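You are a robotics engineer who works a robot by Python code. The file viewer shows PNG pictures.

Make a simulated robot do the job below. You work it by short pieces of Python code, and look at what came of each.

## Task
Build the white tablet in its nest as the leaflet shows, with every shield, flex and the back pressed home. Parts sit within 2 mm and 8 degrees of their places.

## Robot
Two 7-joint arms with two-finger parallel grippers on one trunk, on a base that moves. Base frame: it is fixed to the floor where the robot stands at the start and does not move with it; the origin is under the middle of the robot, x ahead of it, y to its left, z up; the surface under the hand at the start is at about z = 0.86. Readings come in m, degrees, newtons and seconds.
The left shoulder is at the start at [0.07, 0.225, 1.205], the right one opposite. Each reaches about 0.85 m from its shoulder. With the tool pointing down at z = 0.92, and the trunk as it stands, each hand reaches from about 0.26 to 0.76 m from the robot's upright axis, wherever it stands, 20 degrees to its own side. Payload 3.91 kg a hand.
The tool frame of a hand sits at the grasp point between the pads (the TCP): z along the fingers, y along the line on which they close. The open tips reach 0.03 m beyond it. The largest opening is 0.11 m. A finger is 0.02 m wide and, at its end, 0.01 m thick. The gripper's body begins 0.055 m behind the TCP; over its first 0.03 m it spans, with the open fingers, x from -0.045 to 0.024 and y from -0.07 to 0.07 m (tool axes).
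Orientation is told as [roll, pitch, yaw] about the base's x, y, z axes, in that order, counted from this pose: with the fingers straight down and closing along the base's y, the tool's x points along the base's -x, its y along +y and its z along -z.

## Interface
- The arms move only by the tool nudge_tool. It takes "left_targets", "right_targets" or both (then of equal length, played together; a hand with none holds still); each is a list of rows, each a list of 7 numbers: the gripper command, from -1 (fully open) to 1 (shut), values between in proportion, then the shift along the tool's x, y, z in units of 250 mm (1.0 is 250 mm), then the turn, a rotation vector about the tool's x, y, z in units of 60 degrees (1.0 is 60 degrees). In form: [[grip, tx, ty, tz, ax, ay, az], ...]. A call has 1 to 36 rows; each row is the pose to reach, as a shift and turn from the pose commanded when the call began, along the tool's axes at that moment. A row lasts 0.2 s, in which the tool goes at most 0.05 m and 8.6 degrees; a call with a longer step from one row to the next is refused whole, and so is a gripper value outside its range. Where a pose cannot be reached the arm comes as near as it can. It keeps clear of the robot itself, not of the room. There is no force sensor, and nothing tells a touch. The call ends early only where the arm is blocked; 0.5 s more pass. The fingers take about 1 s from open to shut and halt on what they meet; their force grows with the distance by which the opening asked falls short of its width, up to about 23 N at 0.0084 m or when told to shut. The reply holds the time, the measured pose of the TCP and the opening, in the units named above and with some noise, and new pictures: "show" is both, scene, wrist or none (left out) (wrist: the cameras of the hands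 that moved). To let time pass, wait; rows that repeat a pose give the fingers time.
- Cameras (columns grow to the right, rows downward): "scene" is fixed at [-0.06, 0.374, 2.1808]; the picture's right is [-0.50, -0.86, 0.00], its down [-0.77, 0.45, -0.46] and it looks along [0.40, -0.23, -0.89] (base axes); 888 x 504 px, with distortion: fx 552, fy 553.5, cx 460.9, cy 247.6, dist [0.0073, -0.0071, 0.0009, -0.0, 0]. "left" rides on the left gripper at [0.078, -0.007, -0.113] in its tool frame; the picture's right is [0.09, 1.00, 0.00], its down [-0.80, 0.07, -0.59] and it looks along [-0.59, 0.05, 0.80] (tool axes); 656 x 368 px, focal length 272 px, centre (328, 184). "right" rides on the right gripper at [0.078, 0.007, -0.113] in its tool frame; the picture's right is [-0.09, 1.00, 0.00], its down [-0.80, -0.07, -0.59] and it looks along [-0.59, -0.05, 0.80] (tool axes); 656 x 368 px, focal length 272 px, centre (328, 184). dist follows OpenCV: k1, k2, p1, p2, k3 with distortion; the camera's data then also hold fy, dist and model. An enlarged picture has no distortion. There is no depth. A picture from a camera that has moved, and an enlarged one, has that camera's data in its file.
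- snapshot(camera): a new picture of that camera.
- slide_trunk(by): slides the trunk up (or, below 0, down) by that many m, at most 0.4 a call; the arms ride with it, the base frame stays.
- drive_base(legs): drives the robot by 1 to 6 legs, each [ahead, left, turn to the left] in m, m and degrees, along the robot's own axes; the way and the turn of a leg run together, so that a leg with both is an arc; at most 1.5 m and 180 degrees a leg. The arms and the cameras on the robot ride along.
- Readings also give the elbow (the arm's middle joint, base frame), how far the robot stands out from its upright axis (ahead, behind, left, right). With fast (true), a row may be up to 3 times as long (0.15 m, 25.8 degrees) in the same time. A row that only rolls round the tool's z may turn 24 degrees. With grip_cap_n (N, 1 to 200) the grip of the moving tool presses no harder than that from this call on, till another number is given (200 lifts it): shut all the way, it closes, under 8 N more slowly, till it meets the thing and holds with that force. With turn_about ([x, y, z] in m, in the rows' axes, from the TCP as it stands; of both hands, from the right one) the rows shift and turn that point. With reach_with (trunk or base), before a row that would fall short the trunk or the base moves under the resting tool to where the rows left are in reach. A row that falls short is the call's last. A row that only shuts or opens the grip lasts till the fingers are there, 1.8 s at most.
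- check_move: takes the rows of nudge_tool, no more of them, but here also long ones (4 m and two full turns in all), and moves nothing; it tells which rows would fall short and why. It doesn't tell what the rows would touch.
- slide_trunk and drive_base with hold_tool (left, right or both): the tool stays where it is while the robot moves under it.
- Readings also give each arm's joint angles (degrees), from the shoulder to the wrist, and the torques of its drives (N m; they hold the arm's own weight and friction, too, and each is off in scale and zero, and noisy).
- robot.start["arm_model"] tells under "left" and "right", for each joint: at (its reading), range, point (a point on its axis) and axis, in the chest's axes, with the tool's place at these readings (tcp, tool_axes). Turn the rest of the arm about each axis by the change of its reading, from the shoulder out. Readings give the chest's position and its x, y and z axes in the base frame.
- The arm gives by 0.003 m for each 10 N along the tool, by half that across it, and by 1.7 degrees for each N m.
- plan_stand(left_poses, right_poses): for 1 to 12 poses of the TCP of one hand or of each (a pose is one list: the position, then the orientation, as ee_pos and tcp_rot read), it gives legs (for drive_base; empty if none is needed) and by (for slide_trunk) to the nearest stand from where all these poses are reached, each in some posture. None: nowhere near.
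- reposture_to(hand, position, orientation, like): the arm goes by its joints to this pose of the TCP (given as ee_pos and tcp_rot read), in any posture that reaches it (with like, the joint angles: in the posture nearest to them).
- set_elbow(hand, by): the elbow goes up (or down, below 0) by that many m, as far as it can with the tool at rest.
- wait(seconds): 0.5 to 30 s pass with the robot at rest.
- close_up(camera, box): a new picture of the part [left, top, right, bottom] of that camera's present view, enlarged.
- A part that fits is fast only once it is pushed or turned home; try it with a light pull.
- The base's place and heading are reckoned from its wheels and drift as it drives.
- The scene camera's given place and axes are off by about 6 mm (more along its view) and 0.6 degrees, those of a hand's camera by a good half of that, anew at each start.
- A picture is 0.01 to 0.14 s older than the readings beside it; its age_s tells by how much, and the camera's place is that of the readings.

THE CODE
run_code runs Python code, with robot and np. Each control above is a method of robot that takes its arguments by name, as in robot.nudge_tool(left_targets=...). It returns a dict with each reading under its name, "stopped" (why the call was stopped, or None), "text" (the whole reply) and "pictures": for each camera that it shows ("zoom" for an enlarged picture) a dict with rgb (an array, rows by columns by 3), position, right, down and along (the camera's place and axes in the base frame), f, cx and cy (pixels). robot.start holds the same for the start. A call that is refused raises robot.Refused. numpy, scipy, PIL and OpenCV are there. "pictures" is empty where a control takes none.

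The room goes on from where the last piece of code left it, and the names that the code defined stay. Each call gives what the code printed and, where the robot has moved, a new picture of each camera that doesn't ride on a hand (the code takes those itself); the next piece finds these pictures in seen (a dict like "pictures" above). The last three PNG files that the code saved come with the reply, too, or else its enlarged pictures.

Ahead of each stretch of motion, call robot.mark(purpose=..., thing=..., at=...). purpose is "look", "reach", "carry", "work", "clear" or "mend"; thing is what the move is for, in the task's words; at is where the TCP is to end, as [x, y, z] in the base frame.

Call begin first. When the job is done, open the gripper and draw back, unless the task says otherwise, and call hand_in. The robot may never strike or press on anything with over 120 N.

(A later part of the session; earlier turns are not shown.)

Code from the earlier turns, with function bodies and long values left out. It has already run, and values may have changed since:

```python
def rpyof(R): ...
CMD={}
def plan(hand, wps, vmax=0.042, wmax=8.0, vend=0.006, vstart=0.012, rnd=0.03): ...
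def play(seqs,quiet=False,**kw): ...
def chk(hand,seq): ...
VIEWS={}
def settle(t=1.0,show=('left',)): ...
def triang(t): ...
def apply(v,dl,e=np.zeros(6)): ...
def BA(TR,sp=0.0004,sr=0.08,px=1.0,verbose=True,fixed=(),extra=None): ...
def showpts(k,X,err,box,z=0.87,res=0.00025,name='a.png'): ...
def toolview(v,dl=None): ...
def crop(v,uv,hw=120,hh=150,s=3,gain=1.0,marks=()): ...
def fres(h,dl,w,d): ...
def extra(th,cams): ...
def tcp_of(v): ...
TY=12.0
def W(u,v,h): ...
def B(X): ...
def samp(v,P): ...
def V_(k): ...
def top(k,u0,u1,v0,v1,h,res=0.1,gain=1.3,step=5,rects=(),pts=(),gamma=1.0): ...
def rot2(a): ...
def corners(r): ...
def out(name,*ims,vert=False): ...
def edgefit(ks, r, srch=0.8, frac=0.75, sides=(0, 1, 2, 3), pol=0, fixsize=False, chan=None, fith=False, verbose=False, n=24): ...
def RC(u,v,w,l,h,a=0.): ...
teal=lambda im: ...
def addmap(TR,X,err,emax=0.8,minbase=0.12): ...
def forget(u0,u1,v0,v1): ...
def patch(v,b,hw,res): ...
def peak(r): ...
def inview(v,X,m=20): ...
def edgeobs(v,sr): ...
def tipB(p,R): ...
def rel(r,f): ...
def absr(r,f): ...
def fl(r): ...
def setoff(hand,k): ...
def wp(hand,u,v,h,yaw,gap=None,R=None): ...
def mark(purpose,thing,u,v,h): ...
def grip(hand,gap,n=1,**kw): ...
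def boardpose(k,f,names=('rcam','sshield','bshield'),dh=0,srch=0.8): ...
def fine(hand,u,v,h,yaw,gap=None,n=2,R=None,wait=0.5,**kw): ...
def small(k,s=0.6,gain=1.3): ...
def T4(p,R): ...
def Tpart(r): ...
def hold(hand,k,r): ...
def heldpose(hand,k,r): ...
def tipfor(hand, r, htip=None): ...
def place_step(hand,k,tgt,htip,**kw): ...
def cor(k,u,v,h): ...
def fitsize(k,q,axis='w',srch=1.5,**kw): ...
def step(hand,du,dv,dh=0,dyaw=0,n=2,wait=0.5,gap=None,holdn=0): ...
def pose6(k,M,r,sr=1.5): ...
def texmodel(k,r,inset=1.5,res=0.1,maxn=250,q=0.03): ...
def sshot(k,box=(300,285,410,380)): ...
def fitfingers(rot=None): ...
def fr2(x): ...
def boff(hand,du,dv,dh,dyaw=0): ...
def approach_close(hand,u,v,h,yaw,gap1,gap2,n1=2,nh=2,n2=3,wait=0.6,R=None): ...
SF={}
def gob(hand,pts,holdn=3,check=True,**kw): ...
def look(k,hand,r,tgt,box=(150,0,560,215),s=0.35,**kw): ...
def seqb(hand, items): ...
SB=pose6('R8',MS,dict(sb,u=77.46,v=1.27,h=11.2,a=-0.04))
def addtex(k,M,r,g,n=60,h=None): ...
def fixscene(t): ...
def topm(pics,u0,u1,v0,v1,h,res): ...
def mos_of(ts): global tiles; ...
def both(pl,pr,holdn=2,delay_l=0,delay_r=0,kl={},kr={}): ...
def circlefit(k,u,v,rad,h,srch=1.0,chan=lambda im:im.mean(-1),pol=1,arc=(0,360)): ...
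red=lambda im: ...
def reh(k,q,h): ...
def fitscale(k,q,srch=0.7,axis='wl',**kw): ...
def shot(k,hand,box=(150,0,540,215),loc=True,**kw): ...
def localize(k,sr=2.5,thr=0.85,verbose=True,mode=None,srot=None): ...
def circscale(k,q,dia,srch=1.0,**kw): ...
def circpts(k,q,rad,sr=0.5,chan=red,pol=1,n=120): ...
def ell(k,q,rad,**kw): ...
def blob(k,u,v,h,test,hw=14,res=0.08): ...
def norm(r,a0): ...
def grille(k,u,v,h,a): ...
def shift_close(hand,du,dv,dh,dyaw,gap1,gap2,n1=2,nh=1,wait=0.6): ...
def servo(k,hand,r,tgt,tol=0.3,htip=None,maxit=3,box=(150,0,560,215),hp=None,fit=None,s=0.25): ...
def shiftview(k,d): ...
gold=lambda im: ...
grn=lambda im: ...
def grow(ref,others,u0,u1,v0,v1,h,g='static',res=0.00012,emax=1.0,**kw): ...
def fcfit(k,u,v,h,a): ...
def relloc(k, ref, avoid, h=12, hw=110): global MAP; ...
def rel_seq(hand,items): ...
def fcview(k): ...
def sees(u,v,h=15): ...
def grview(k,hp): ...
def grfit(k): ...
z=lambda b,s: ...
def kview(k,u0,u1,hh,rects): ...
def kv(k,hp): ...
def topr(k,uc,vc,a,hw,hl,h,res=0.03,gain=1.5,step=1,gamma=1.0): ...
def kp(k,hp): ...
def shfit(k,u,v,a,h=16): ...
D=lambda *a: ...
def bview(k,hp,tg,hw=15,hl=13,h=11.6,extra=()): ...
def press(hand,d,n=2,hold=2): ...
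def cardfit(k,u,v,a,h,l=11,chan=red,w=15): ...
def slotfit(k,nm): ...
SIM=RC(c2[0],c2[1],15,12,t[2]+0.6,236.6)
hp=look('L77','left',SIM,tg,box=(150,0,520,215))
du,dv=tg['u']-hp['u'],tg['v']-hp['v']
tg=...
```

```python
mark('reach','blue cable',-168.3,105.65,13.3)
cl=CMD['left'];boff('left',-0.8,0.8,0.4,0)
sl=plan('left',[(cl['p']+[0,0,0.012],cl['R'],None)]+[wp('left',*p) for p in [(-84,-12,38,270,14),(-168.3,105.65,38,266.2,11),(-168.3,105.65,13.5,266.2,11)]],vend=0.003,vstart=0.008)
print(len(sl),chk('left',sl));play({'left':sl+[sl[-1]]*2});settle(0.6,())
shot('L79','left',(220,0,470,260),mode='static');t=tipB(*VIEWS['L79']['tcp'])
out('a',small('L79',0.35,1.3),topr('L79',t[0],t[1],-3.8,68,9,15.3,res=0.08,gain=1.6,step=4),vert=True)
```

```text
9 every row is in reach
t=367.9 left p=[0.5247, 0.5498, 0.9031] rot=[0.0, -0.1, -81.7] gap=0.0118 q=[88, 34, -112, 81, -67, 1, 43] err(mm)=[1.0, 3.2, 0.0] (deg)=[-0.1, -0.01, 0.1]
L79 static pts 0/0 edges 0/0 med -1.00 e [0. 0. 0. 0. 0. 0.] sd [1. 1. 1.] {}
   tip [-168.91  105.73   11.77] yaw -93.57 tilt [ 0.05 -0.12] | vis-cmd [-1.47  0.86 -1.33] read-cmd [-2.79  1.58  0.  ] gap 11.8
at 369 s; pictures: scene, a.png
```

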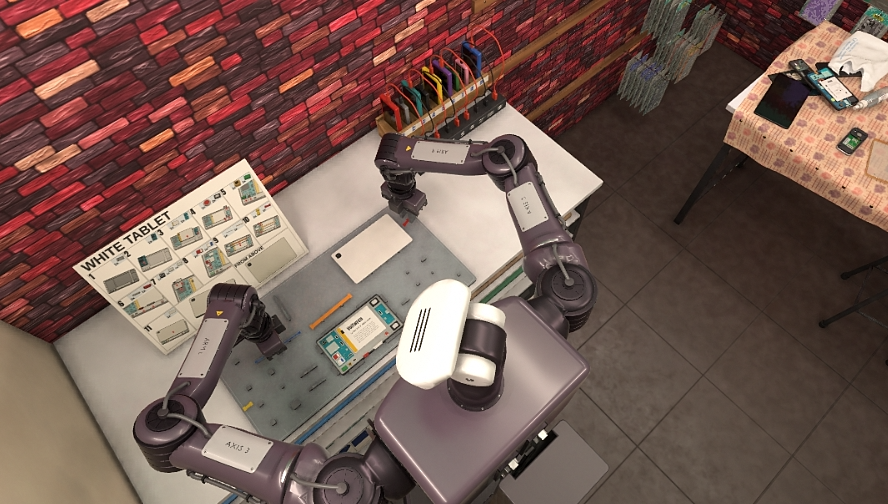

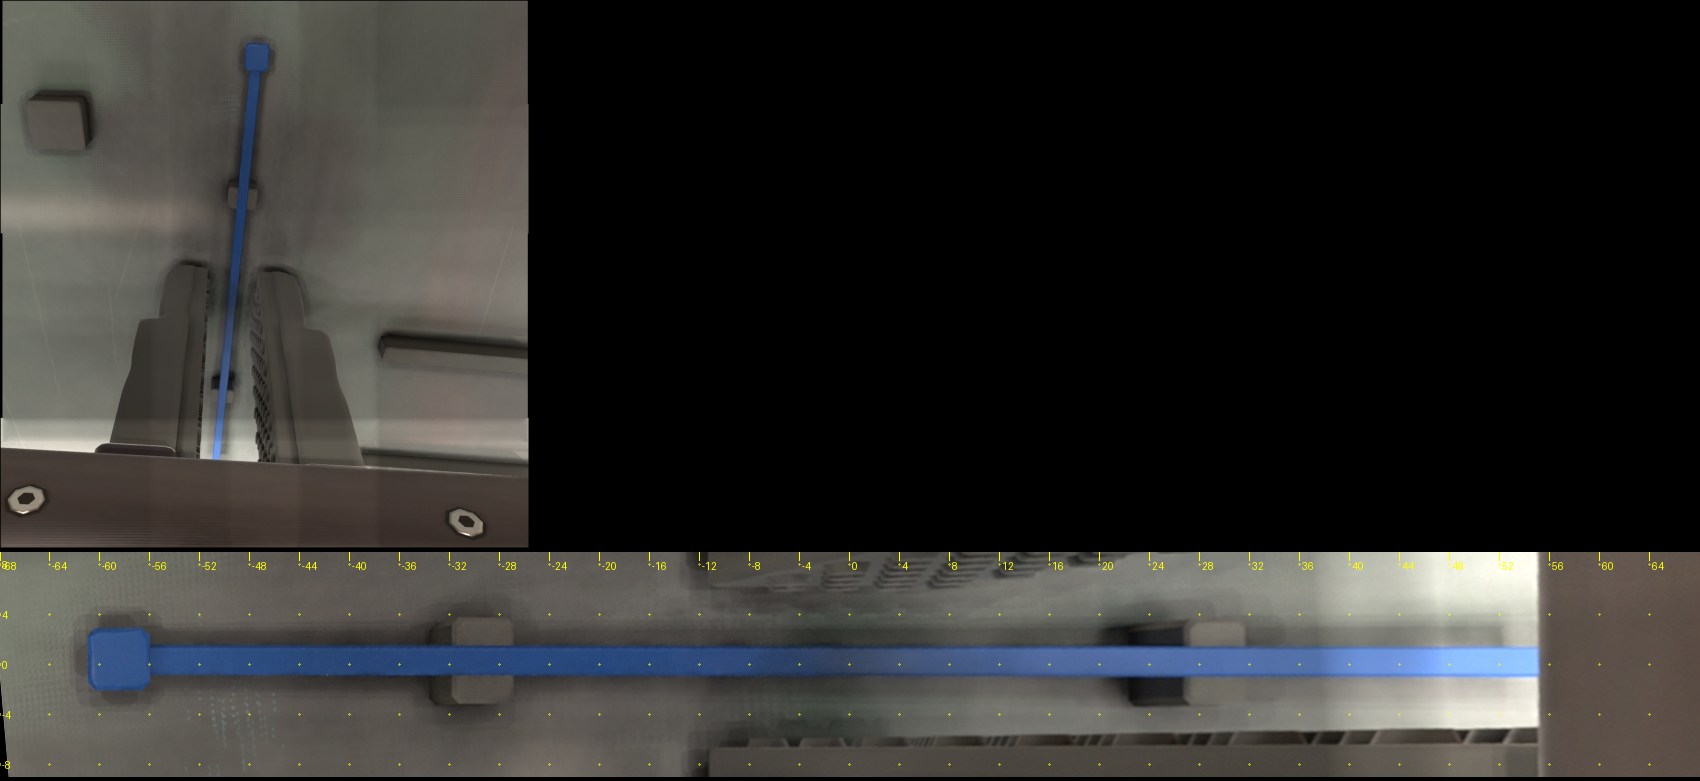

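```python
shift_close('left',1.1,0.15,0.2,-0.3,7,0.9,n1=1,nh=0,wait=0.6)
shot('L80','left',(220,0,470,260),mode='static');relloc('L80','L79',None,h=12);t=tipB(*VIEWS['L80']['tcp'])
yw=(rpyof(VIEWS['L80']['tcp'][1])[2]-TY+90);print(yw)
out('a',topr('L80',t[0],t[1],yw,68,9,14.0,res=0.08,gain=1.6,step=4),topr('L80',t[0]-55,t[1]+3.7,yw,12,5,14.0,res=0.025,gain=1.8,step=1),vert=True)
```

```text
t=370.1 left p=[0.5253, 0.5466, 0.9027] rot=[-0.1, -0.1, -82.1] gap=0.0012 q=[88, 34, -112, 81, -67, 2, 43] err(mm)=[1.2, 1.0, -0.6] (deg)=[-0.11, 0.09, -0.0]
L80 static pts 0/0 edges 0/0 med -1.00 e [0. 0. 0. 0. 0. 0.] sd [1. 1. 1.] {}
   tip [-167.55  105.88   13.67] yaw -94.02 tilt [-0.06 -0.13] | vis-cmd [-1.21  0.91  0.37] read-cmd [-0.74  1.37 -0.6 ] gap 1.2
L80 static pts 11/15 edges 0/0 med 0.56 e [ 0.05  0.73 -1.24  0.   -0.    0.02] sd [0.07 0.09 0.29] {}
   tip [-168.25  106.08   12.42] yaw -94.01 tilt [-0.06 -0.13] | vis-cmd [-1.91  1.11 -0.88] read-cmd [-0.74  1.37 -0.6 ] gap 1.2
-4.0062052661696725
at 370 s; pictures: scene, a.png
```

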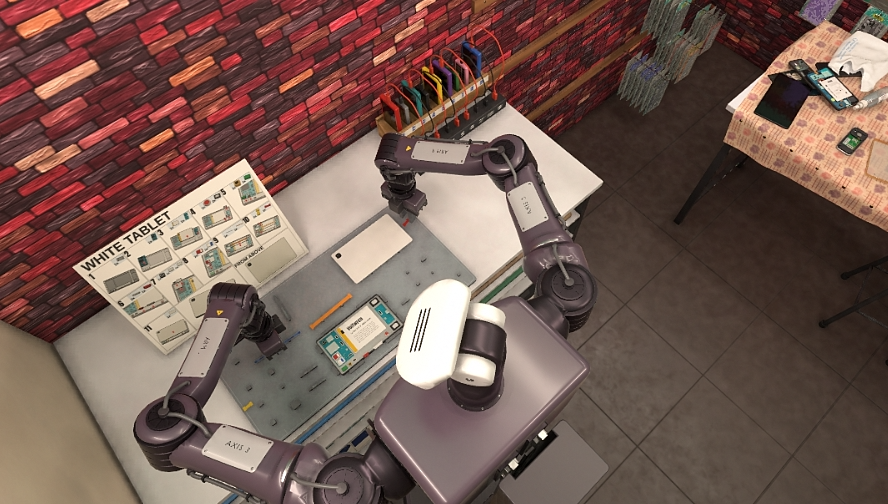

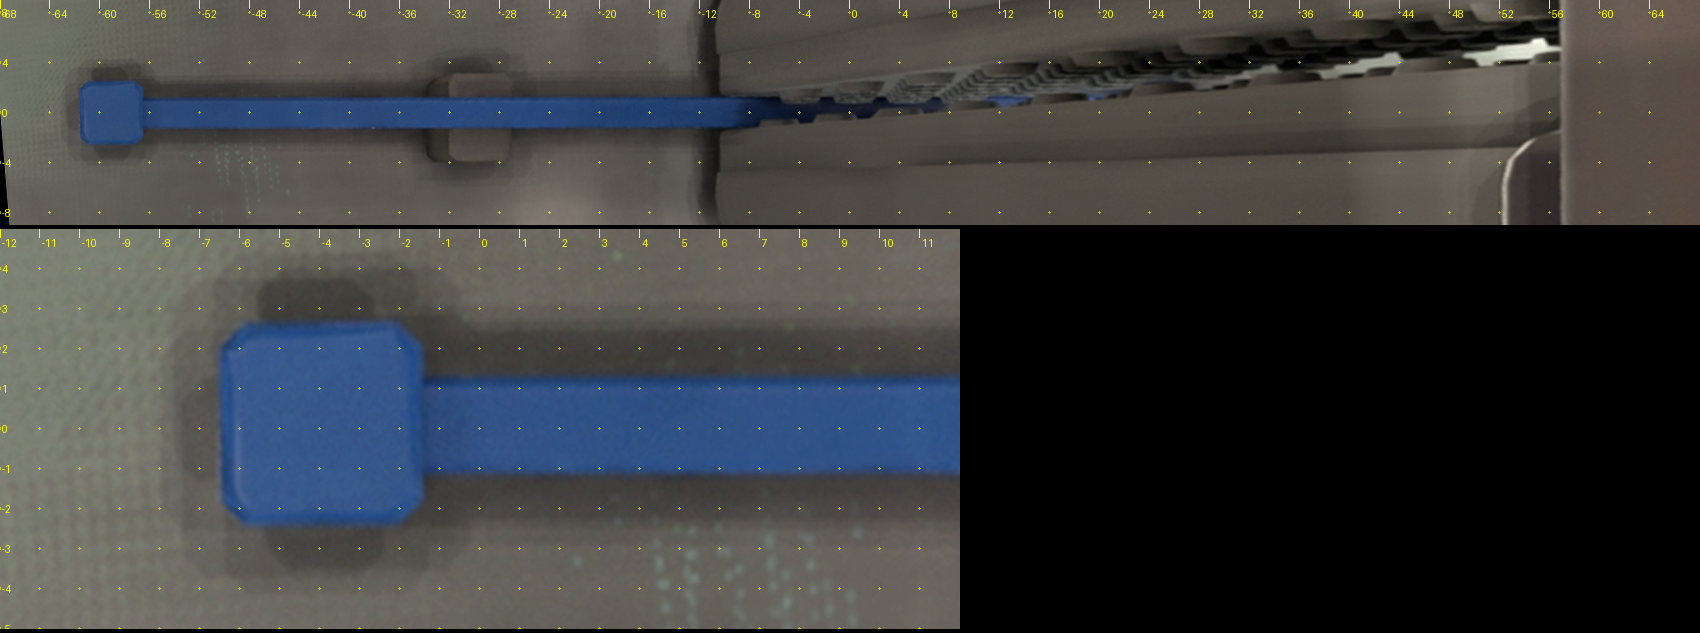

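```python
mark('carry','blue cable',12,-8.7,14.3)
play({'left':rel_seq('left',[(0,0,2,None),(0,0,6,None),(0,0,12,None)])})
shot('L81','left',(220,0,470,260),mode='static');t=tipB(*VIEWS['L81']['tcp'])
yw=(rpyof(VIEWS['L81']['tcp'][1])[2]-TY+90)
sshot('S9',(250,335,305,370))
out('a',topr('L81',t[0],t[1],yw,68,9,t[2]+1.6,res=0.08,gain=1.6,step=4),top('S9',-240,-95,90,125,27,0.085,gain=1.3),vert=True)
```

```text
t=371.2 left p=[0.5252, 0.5472, 0.915] rot=[-0.2, -0.1, -82.1] gap=0.0012 q=[89, 35, -111, 82, -68, 2, 43] err(mm)=[1.1, 1.6, -0.3] (deg)=[-0.13, 0.18, -0.0]
L81 static pts 0/0 edges 0/0 med -1.00 e [0. 0. 0. 0. 0. 0.] sd [1. 1. 1.] {}
   tip [-168.12  106.48   25.36] yaw -94.01 tilt [-0.12 -0.13] | vis-cmd [-1.78  1.55  0.06] read-cmd [-1.34  1.4  -0.3 ] gap 1.2
at 371 s; pictures: scene, a.png
```

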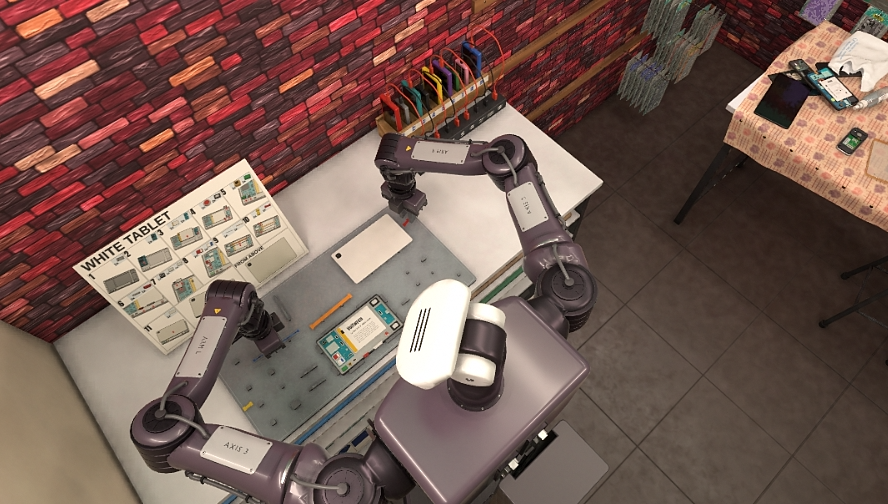

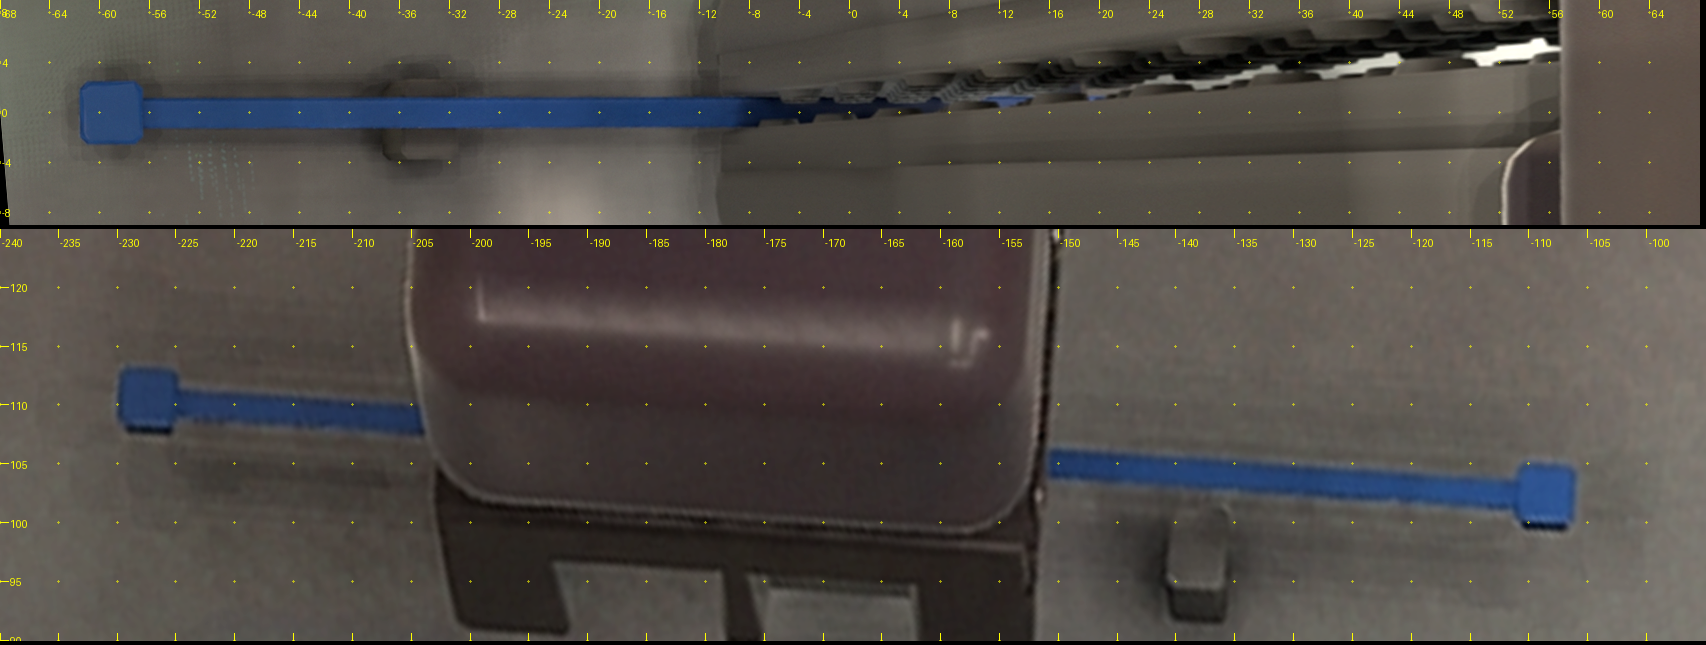

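```python
sshot('S10',(315,293,402,375))
print(SB,SF)
res={}
for k in ('S10','R54','R53'):
  for nm,(u0,v0,w,l) in dict(cCoax=(-47.2,-8.7,4,4),cOr=(-47.1,11.3,5,12),cRed=(-47.1,33.3,5,9),cYel=(-48.2,-25.7,9,5),sock=(-49.08,-41.89,9,5),cCoax2=(71.4,-8.7,4,4),cOr2=(71.5,11.3,5,12)).items():
    try:
        if inview(VIEWS[k],W(u0,v0,12.4)):
            q=edgefit(k,RC(u0,v0,w-1.9,l-1.9,12.4,0),srch=0.9,pol=-1,frac=0.6);print(k,nm,q['u'],q['v'],q['w'],q['l'],q['q'])
    except Exception as e: print(k,nm,'fail')
out('a',top('S10',-98,100,-60,62,12.4,0.12,gain=1.15,step=10))
```

```text
{'u': 77.46, 'v': 1.27, 'w': 22.0, 'l': 56.0, 'a': -0.04, 'h': 11.6, 'q': '24 pts 0.07', 'tilt': [0.1, -0.12]} {'cOr2': {'u': -6.01, 'v': 9.97, 'w': 5.08, 'l': 12.03, 'a': 0.03, 'h': 16.1, 'q': '0.01/[24, 24, 24, 24]'}, 'cCoax2': {'u': -6.06, 'v': -10.07, 'w': 4.09, 'l': 3.98, 'a': 0.18, 'h': 16.1, 'q': '0.01/[24, 24, 24, 24]'}}
S10 cCoax -47.72 -9.2 2.36 2.39 0.02/[20, 24, 24, 24]
S10 cOr -47.7 10.79 3.39 10.35 0.02/[24, 24, 24, 24]
S10 cRed -47.67 32.8 3.38 7.36 0.02/[24, 24, 24, 24]
S10 cYel -48.73 -26.2 7.36 3.36 0.02/[24, 24, 24, 24]
S10 sock -49.07 -42.88 7.36 3.37 0.02/[24, 24, 24, 24]
S10 cCoax2 70.73 -9.04 2.34 2.35 0.02/[23, 24, 24, 24]
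S10 cOr2 70.8 10.97 3.36 10.36 0.02/[24, 24, 24, 24]
R54 cCoax -47.48 -8.75 2.26 2.34 0.01/[24, 24, 24, 24]
R54 cYel -48.4 -25.79 7.08 3.34 0.00/[24, 24, 22, 0]
R54 sock -48.3 -42.53 6.9 3.34 0.00/[24, 24, 24, 12]
R54 cCoax2 71.21 -8.51 2.28 2.3 0.01/[24, 24, 24, 24]
R54 cOr2 71.29 11.51 3.25 10.3 0.01/[24, 24, 24, 24]
R53 cCoax -47.51 -8.72 2.35 2.34 0.00/[24, 24, 24, 24]
R53 cYel -48.39 -25.76 7.08 3.34 0.00/[24, 24, 24, 0]
R53 sock -48.52 -42.5 7.36 3.34 0.00/[24, 24, 24, 24]
R53 cCoax2 71.23 -8.47 2.25 2.3 0.01/[24, 24, 24, 24]
R53 cOr2 71.3 11.55 3.24 10.3 0.01/[24, 24, 24, 24]
at 371 s; pictures: a.png
```

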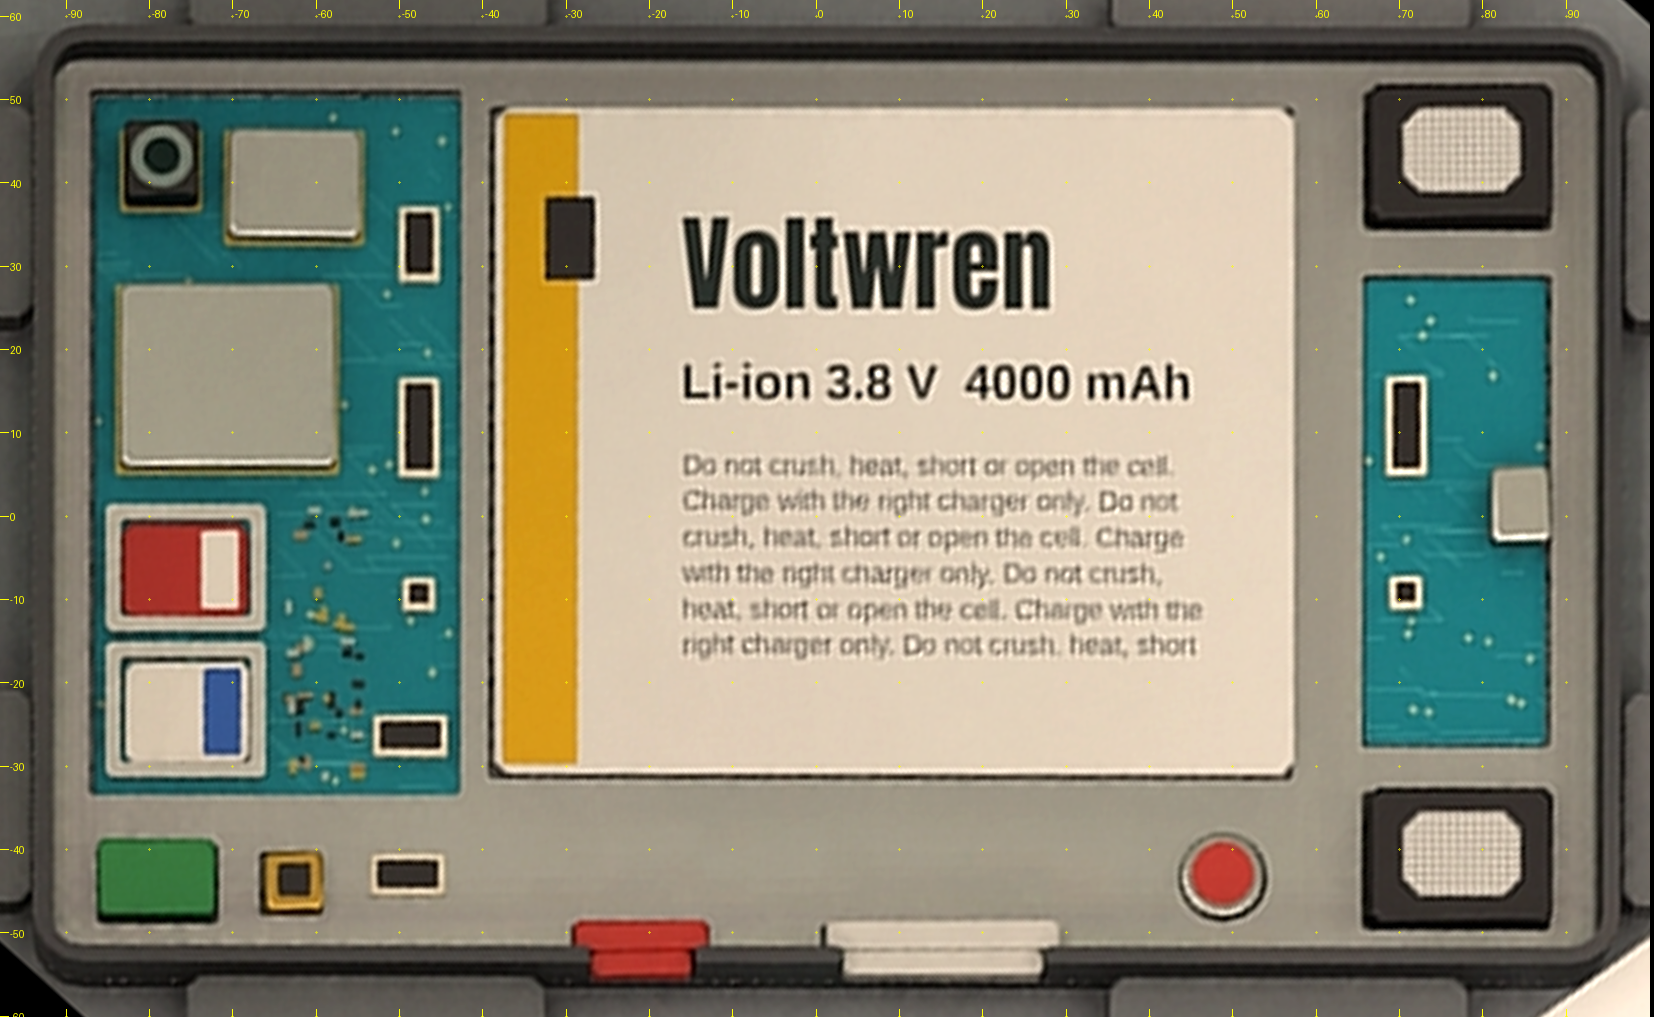

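```python
c2=t[:2]+rot2(yw)@np.array([0.45,0.0]);CX=RC(c2[0],c2[1],124,5,t[2]+1.9,yw);hold('left','L81',CX)
tg=RC(12.0,-8.63,124,5,15,0.08);u,v,h,R=tipfor('left',tg,17);yaw=(rpyof(R)[2]-TY)%360;print(u,v,yaw)
boff('left',-0.6,1.2,0.3,0)
sl=plan('left',[wp('left',*p) for p in [(-160,101,36,266.4),(u-3,v+2,36,yaw),(u,v,28,yaw),(u,v,18,yaw)]],vend=0.003,vstart=0.005,vmax=0.03)
print(len(sl),chk('left',sl));play({'left':sl+[sl[-1]]*2});settle(0.6,())
def fview(k,hp,tg,sock,hw=2.5,hl=2.5):
    hd=dict(hp,u=hp['u']-59.5*np.cos(np.radians(hp['a'])),v=hp['v']-59.5*np.sin(np.radians(hp['a'])),w=2*hw,l=2*hl,col=(0,255,255,200))
    print('left head',round(hd['u'],2),round(hd['v'],2),'right head',round(2*hp['u']-hd['u'],2),round(2*hp['v']-hd['v'],2))
    out('a',small(k,0.3,1.3),top(k,sock['u']-8,sock['u']+24,sock['v']-10,sock['v']+10,12.4,0.035,rects=[sock,hd,dict(hp,l=2.4 if hl<3 else 9,col=(0,255,255,120))],gain=1.6,step=2))
sk=RC(-47.2,-8.72,4,4,12.4)
hp=look('L82','left',CX,tg,box=(150,0,520,215));fview('L82',hp,tg,sk)
```

```text
in tool [-0.45 -0.   28.1 ]
11.550000438649104 -8.63062831832646 270.08
11 every row is in reach
t=373.9 left p=[0.4505, 0.3485, 0.9081] rot=[0.0, 0.1, -77.9] gap=0.0012 q=[85, 16, -109, 96, -70, -7, 80] err(mm)=[1.6, 1.4, 0.4] (deg)=[0.1, 0.02, 0.02]
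L82 frame pts 107/112 edges 13/14 med 0.13 e [ 1.64  0.69  0.23  0.02 -0.01 -0.04] sd [0.07 0.05 0.1 ] {'board': [0.19, -0.43], 'batt': [0.53, -0.24]}
   tip [11.45 -7.84 17.24] yaw -89.96 tilt [-0.11  0.07] | vis-cmd [-0.67  2.04 -0.46] read-cmd [-1.14  1.97  0.5 ] gap 1.2
   part (11.90, -7.84) h 19.14  ERR du -0.10 dv 0.79 da -0.04 tilt [0.2, -0.01]
left head -47.6 -7.88 right head 71.4 -7.8
at 375 s; pictures: scene, a.png
```

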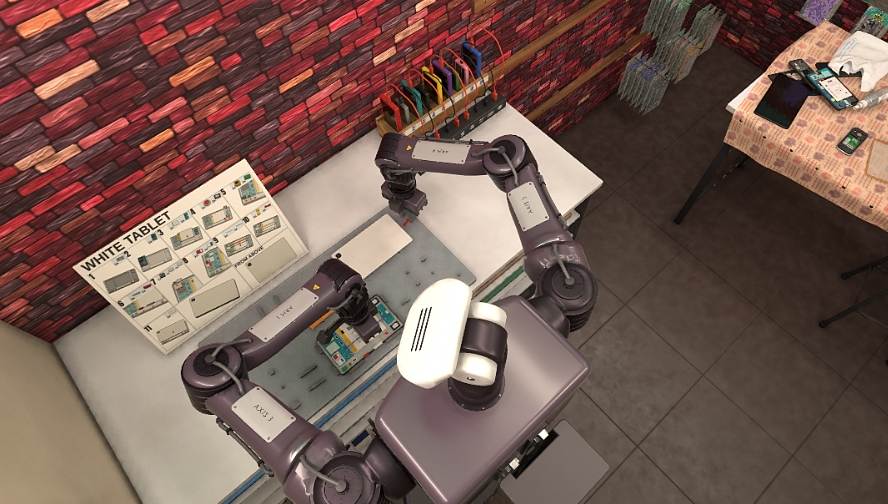

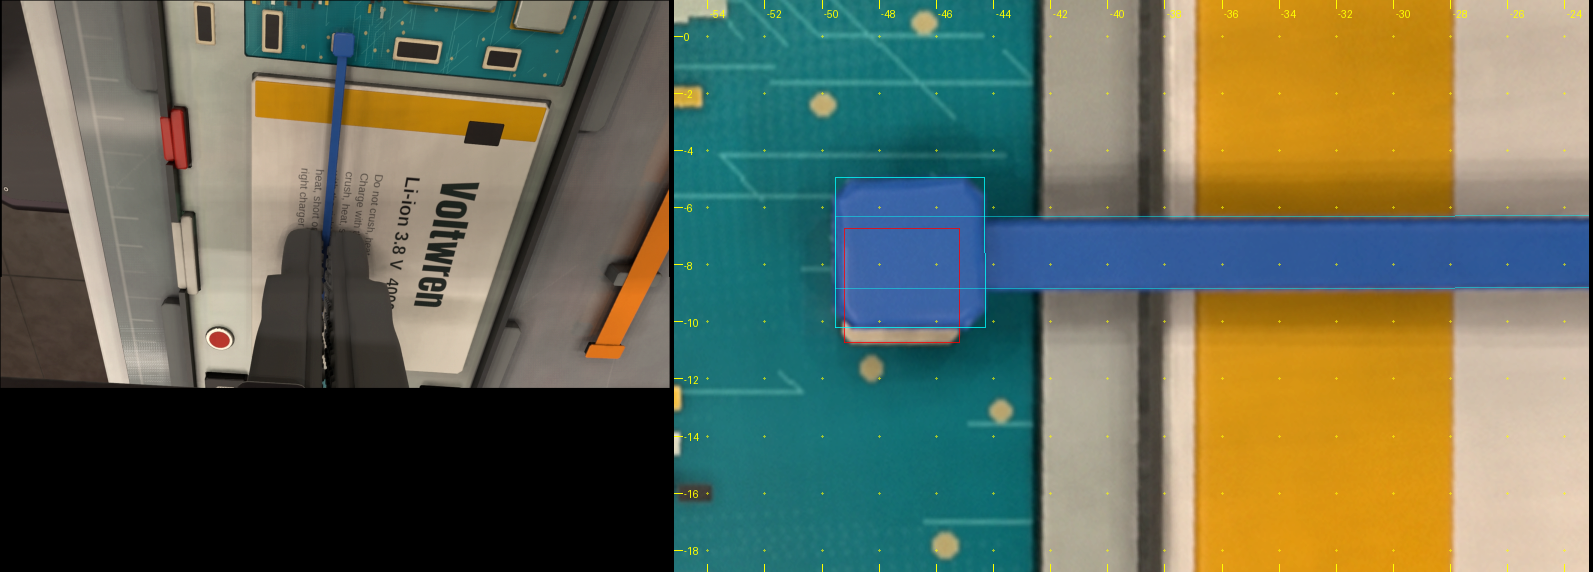

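```python
step('left',0.1,-0.8,-2.9,0,n=1,wait=0)
hp=look('L83','left',CX,tg,box=(150,0,520,215))
du,dv=tg['u']-hp['u'],tg['v']-hp['v'];t=tipB(*VIEWS['L83']['tcp'])
if max(abs(du),abs(dv))<0.9 and t[2]<15.2:
    step('left',du*0.8,dv*0.8,min(0,14.3-t[2]),0,n=1,gap=8,wait=0.6)
    shot('L84','left',(150,0,520,215));fview('L84',dict(tg,h=14.8),tg,sk)
    sshot('S11',(315,293,402,375));out('b',top('S11',-60,85,-20,3,14.6,0.085,gain=1.15,step=5))
else: fview('L83',hp,tg,sk)
```

```text
t=375.2 left p=[0.4481, 0.3467, 0.9054] rot=[-0.1, 0.1, -77.9] gap=0.0012 q=[85, 16, -109, 96, -70, -7, 80] err(mm)=[-0.0, -0.1, 0.6] (deg)=[0.08, 0.12, 0.02]
extra time 0.5
L83 frame pts 107/112 edges 14/14 med 0.13 e [ 0.26 -0.68 -0.01  0.02 -0.    0.  ] sd [0.07 0.05 0.1 ] {'board': [0.19, -0.41], 'batt': [0.53, -0.22]}
   tip [11.06 -8.81 15.27] yaw -89.95 tilt [-0.1   0.09] | vis-cmd [-1.14  1.87  0.47] read-cmd [ 0.1  -0.07  0.6 ] gap 1.2
   part (11.52, -8.81) h 17.17  ERR du -0.48 dv -0.18 da -0.03 tilt [0.22, -0.01]
left head -47.98 -8.86 right head 71.02 -8.76
at 375 s; pictures: scene, a.png
```

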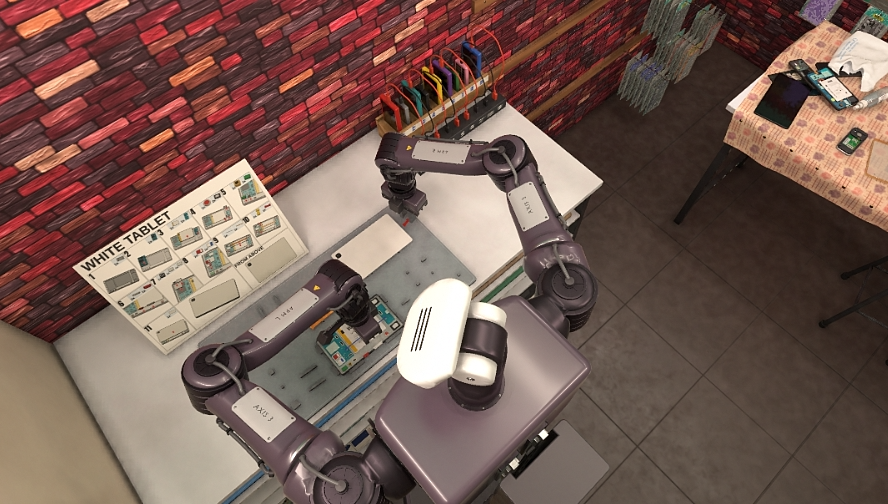

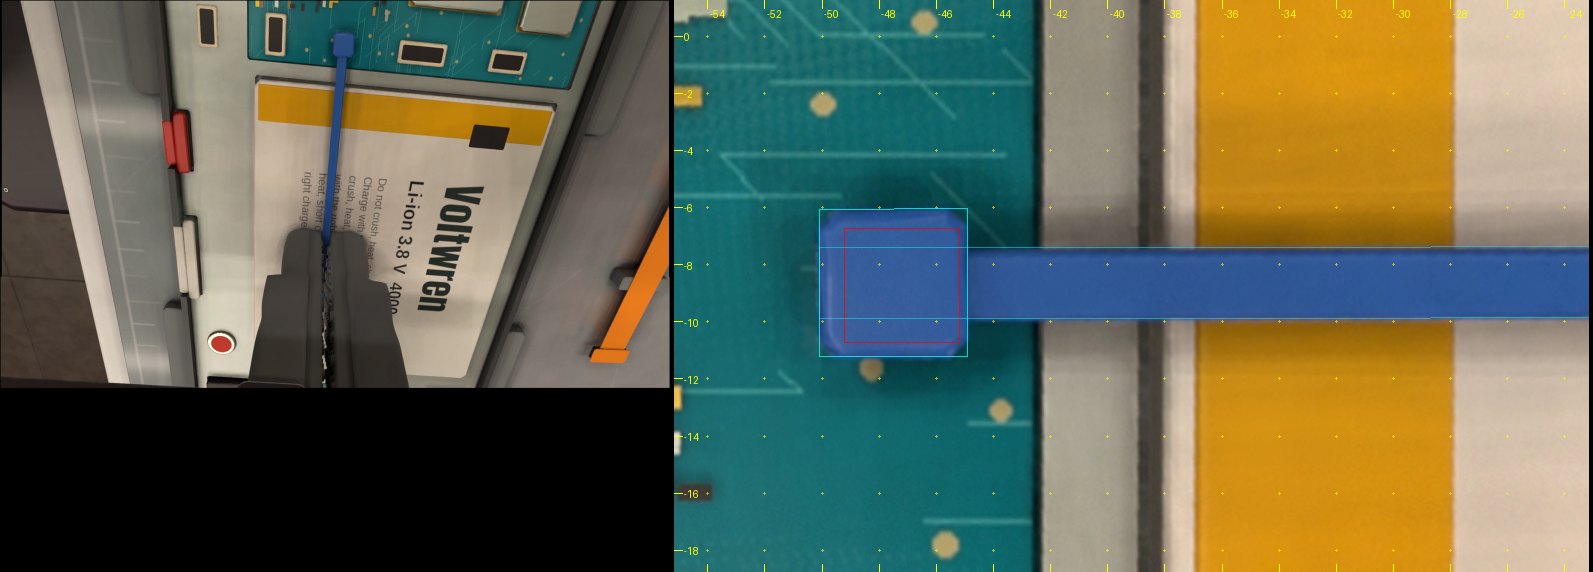

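```python
play({'left':rel_seq('left',[(0.4,0.15,-1.0,None),(0.4,0.15,-1.0,8)])});settle(0.6,())
shot('L84','left',(150,0,520,215));fview('L84',dict(tg,h=14.8),tg,sk)
sshot('S11',(315,293,402,375));out('b',top('S11',-60,85,-20,3,14.6,0.085,gain=1.15,step=5))
```

```text
t=376.4 left p=[0.4497, 0.3472, 0.9052] rot=[-0.1, 0.1, -77.9] gap=0.0083 q=[85, 16, -109, 96, -70, -7, 80] err(mm)=[1.3, 0.8, 1.4] (deg)=[0.08, 0.12, 0.02]
L84 frame pts 99/104 edges 12/14 med 0.10 e [ 0.78  1.    0.63  0.02 -0.01 -0.03] sd [0.07 0.05 0.11] {'board': [0.19, -0.45], 'batt': [0.54, -0.08]}
   tip [11.89 -9.17 14.41] yaw -89.94 tilt [-0.08  0.1 ] | vis-cmd [-0.71  1.35  0.61] read-cmd [-0.46  1.45  1.4 ] gap 8.4
left head -47.5 -8.71 right head 71.5 -8.55
at 383 s; pictures: scene, a.png, b.png
```

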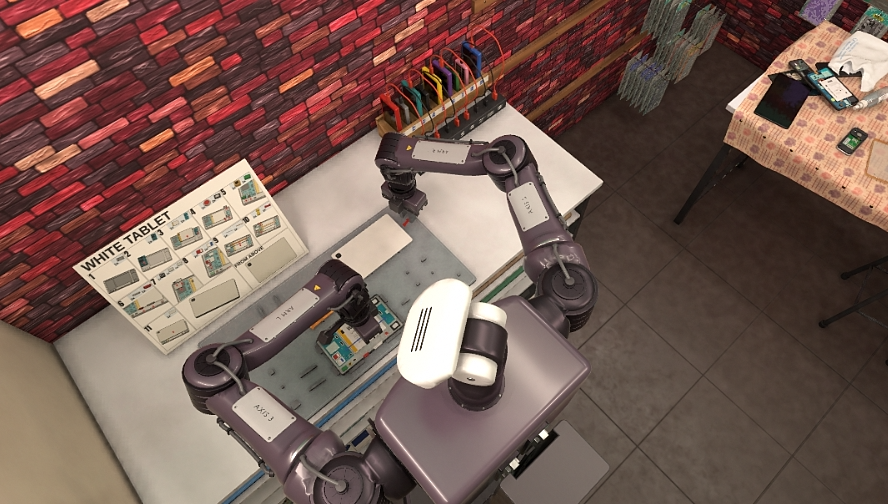

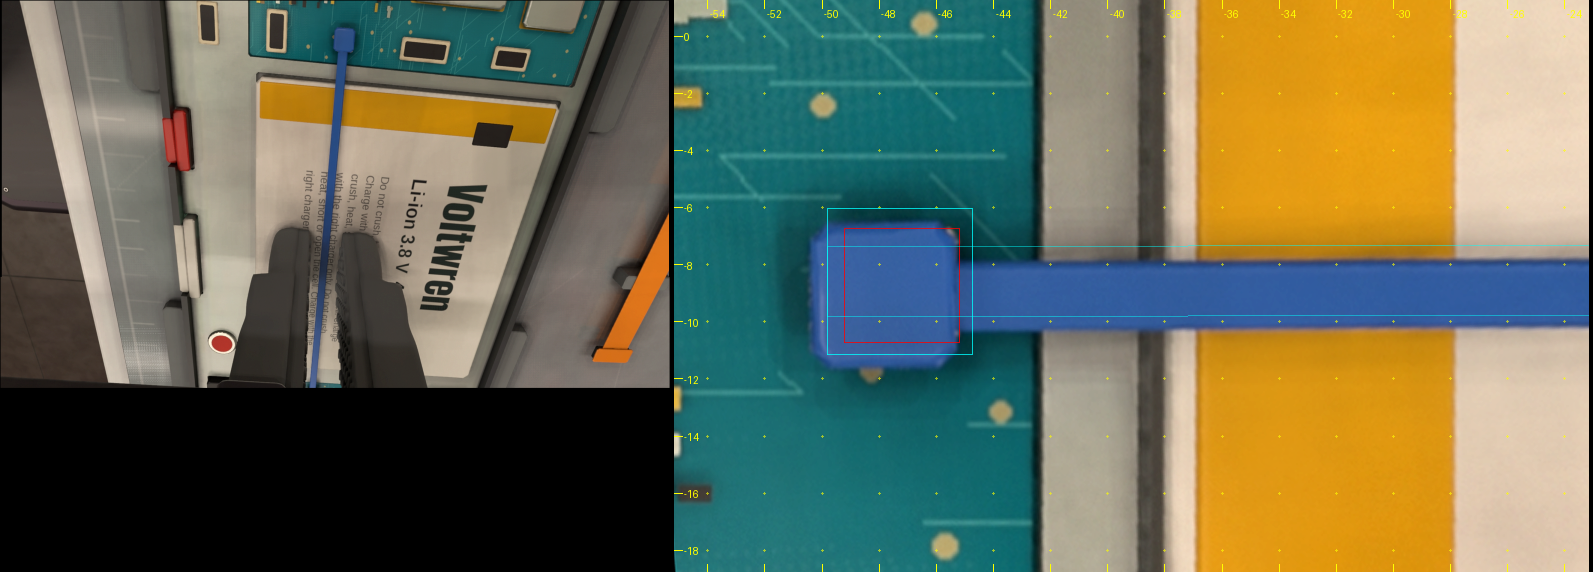

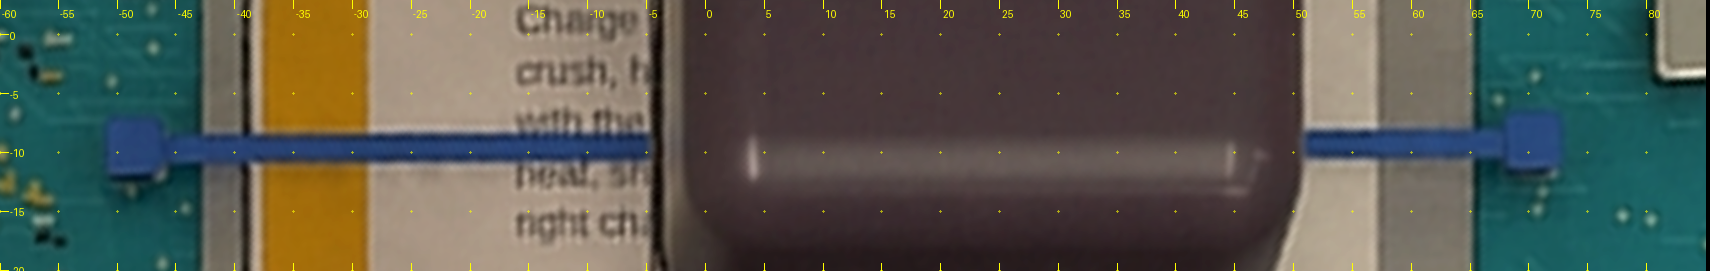

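```python
mark('work','blue cable',69.5,-8.8,15)
boff('left',-0.7,1.5,0.35,0)
def pressat(hand,pts,u,v,htop,yaw,d=5.2):
    s=plan(hand,[wp(hand,*p) for p in pts]+[wp(hand,u,v,htop+7,yaw,0),wp(hand,u,v,htop+1,yaw,0)],vend=0.002,vstart=0.006,rnd=0.008)
    p,R,g=s[-1];s+=[(p+[0,0,-(1+d)*f/1000],R,g) for f in (0.35,0.7,1,1,1)]
    t=chk(hand,s)
    if 'every row' not in t: print(t);raise RuntimeError
    return play({hand:s})
pressat('left',[(13,-9,22,270,8)],69.5,-8.8,15.1,270)
shot('L85','left',(150,0,520,215))
sshot('S12',(315,293,402,375));out('a',small('L85',0.3,1.3),top('S12',-60,85,-20,3,14.6,0.085,gain=1.15,step=5),vert=True)
```

```text
t=385.4 left p=[0.4615, 0.2893, 0.9056] rot=[0.1, -0.3, -77.9] gap=0.0001 q=[84, 5, -108, 87, -71, -6, 82] err(mm)=[1.0, -0.9, 6.0] (deg)=[-0.27, -0.16, 0.1]
L85 frame pts 45/49 edges 7/12 med 0.49 e [ 0.58  0.89 -0.4   0.03 -0.01  0.12] sd [0.11 0.14 0.19] {'batt': [0.42, -0.39]}
   tip [71.44 -8.46 15.27] yaw -89.79 tilt [ 0.06 -0.17] | vis-cmd [1.15 1.81 5.72] read-cmd [1.08 0.77 6.05] gap 0.1
at 395 s; pictures: scene, a.png
```

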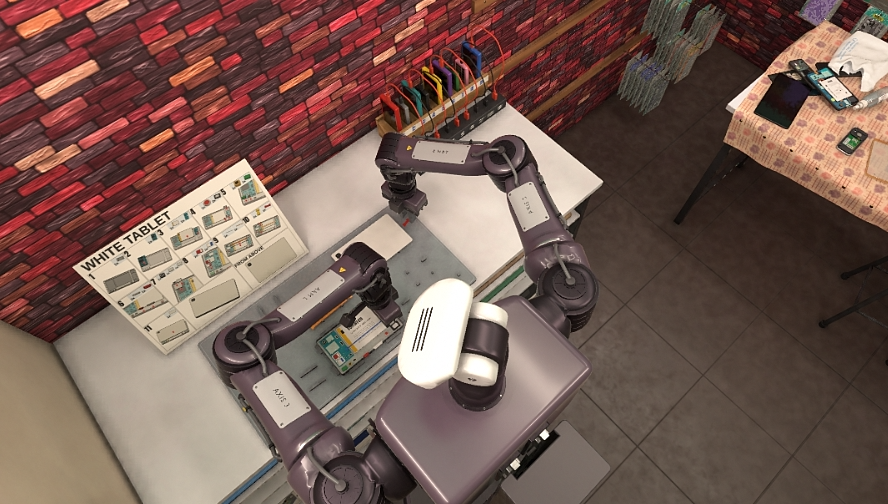

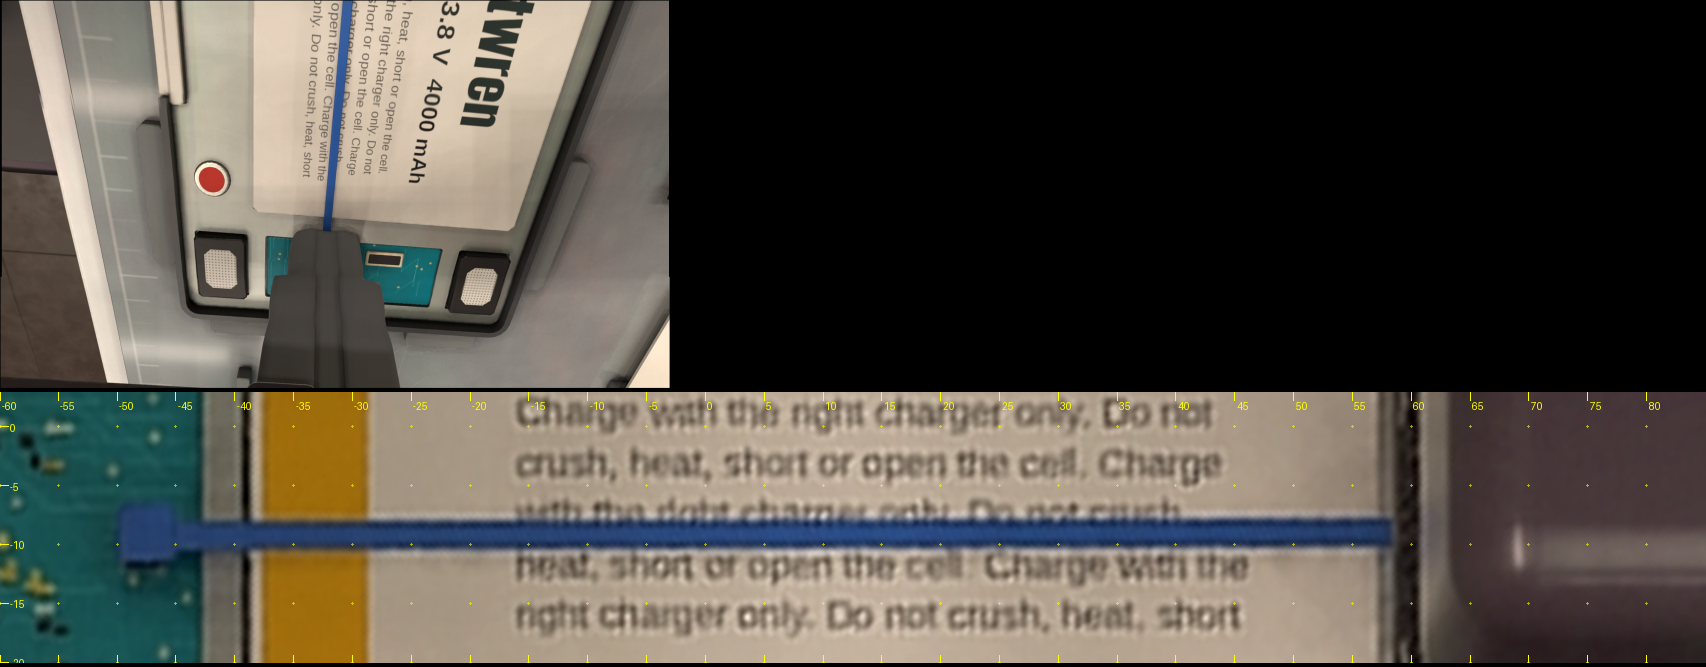

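```python
mark('work','blue cable',-47.2,-8.7,15)
boff('left',0.2,1.6,0.35,0)
p1=wp('left',70.5,-8.6,24,270,0);boff('left',-0.7,1.5,0.35,0)
pressat('left',[(70,-8.6,25,270,0)],-47.2,-8.7,15.1,270)
shot('L86','left',(150,0,520,215))
mark('reach','orange flex',-18.3,95.3,13.3)
boff('left',-0.7,1.2,0.2,0)
gob('left',[(-47.2,-8.7,24,270,0),(-44,2,36,270,6),(-18.3,95.3,36,271.5,17),(-18.3,95.3,13.4,271.5,17)],holdn=2,vend=0.003,vstart=0.006);settle(0.6,())
shot('L87','left',(190,0,500,230),mode='static');t=tipB(*VIEWS['L87']['tcp'])
yw=(rpyof(VIEWS['L87']['tcp'][1])[2]-TY+90)
sshot('S13',(315,293,402,375))
out('a',topr('L87',t[0],t[1],yw,68,12,14.5,res=0.08,gain=1.4,step=4),top('S13',-60,85,-20,3,14.6,0.085,gain=1.15,step=5),vert=True)
```

```text
t=397.9 left p=[0.4388, 0.4045, 0.9048] rot=[0.0, 0.0, -78.0] gap=0.0001 q=[85, 26, -110, 102, -69, -9, 74] err(mm)=[2.4, 0.1, 5.2] (deg)=[0.0, 0.0, 0.0]
L86 frame pts 59/65 edges 17/23 med 0.40 e [ 1.81  0.65 -0.1   0.01 -0.01  0.02] sd [0.1  0.07 0.12] {'board': [0.21, -0.11], 'batt': [0.64, -0.17]}
   tip [-46.72  -7.39  15.09] yaw -90.01 tilt [-0.12 -0.07] | vis-cmd [-0.25  2.88  5.54] read-cmd [0.37 2.42 5.25] gap 0.1
t=406.6 left p=[0.545, 0.3968, 0.9037] rot=[-0.1, 0.0, -76.5] gap=0.0169 q=[88, 13, -111, 75, -68, 3, 64] err(mm)=[0.6, -1.0, 0.5] (deg)=[-0.02, 0.1, -0.0]
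L87 static pts 4/6 edges 0/0 med 0.83 e [ 0.09  0.01 -0.03  0.   -0.    0.01] sd [0.12 0.24 0.8 ] {}
   tip [-17.11  95.29  12.31] yaw -88.54 tilt [-0.13 -0.19] | vis-cmd [ 0.38  1.26 -0.89] read-cmd [1.03 0.61 0.6 ] gap 16.9
at 407 s; pictures: scene, a.png
```

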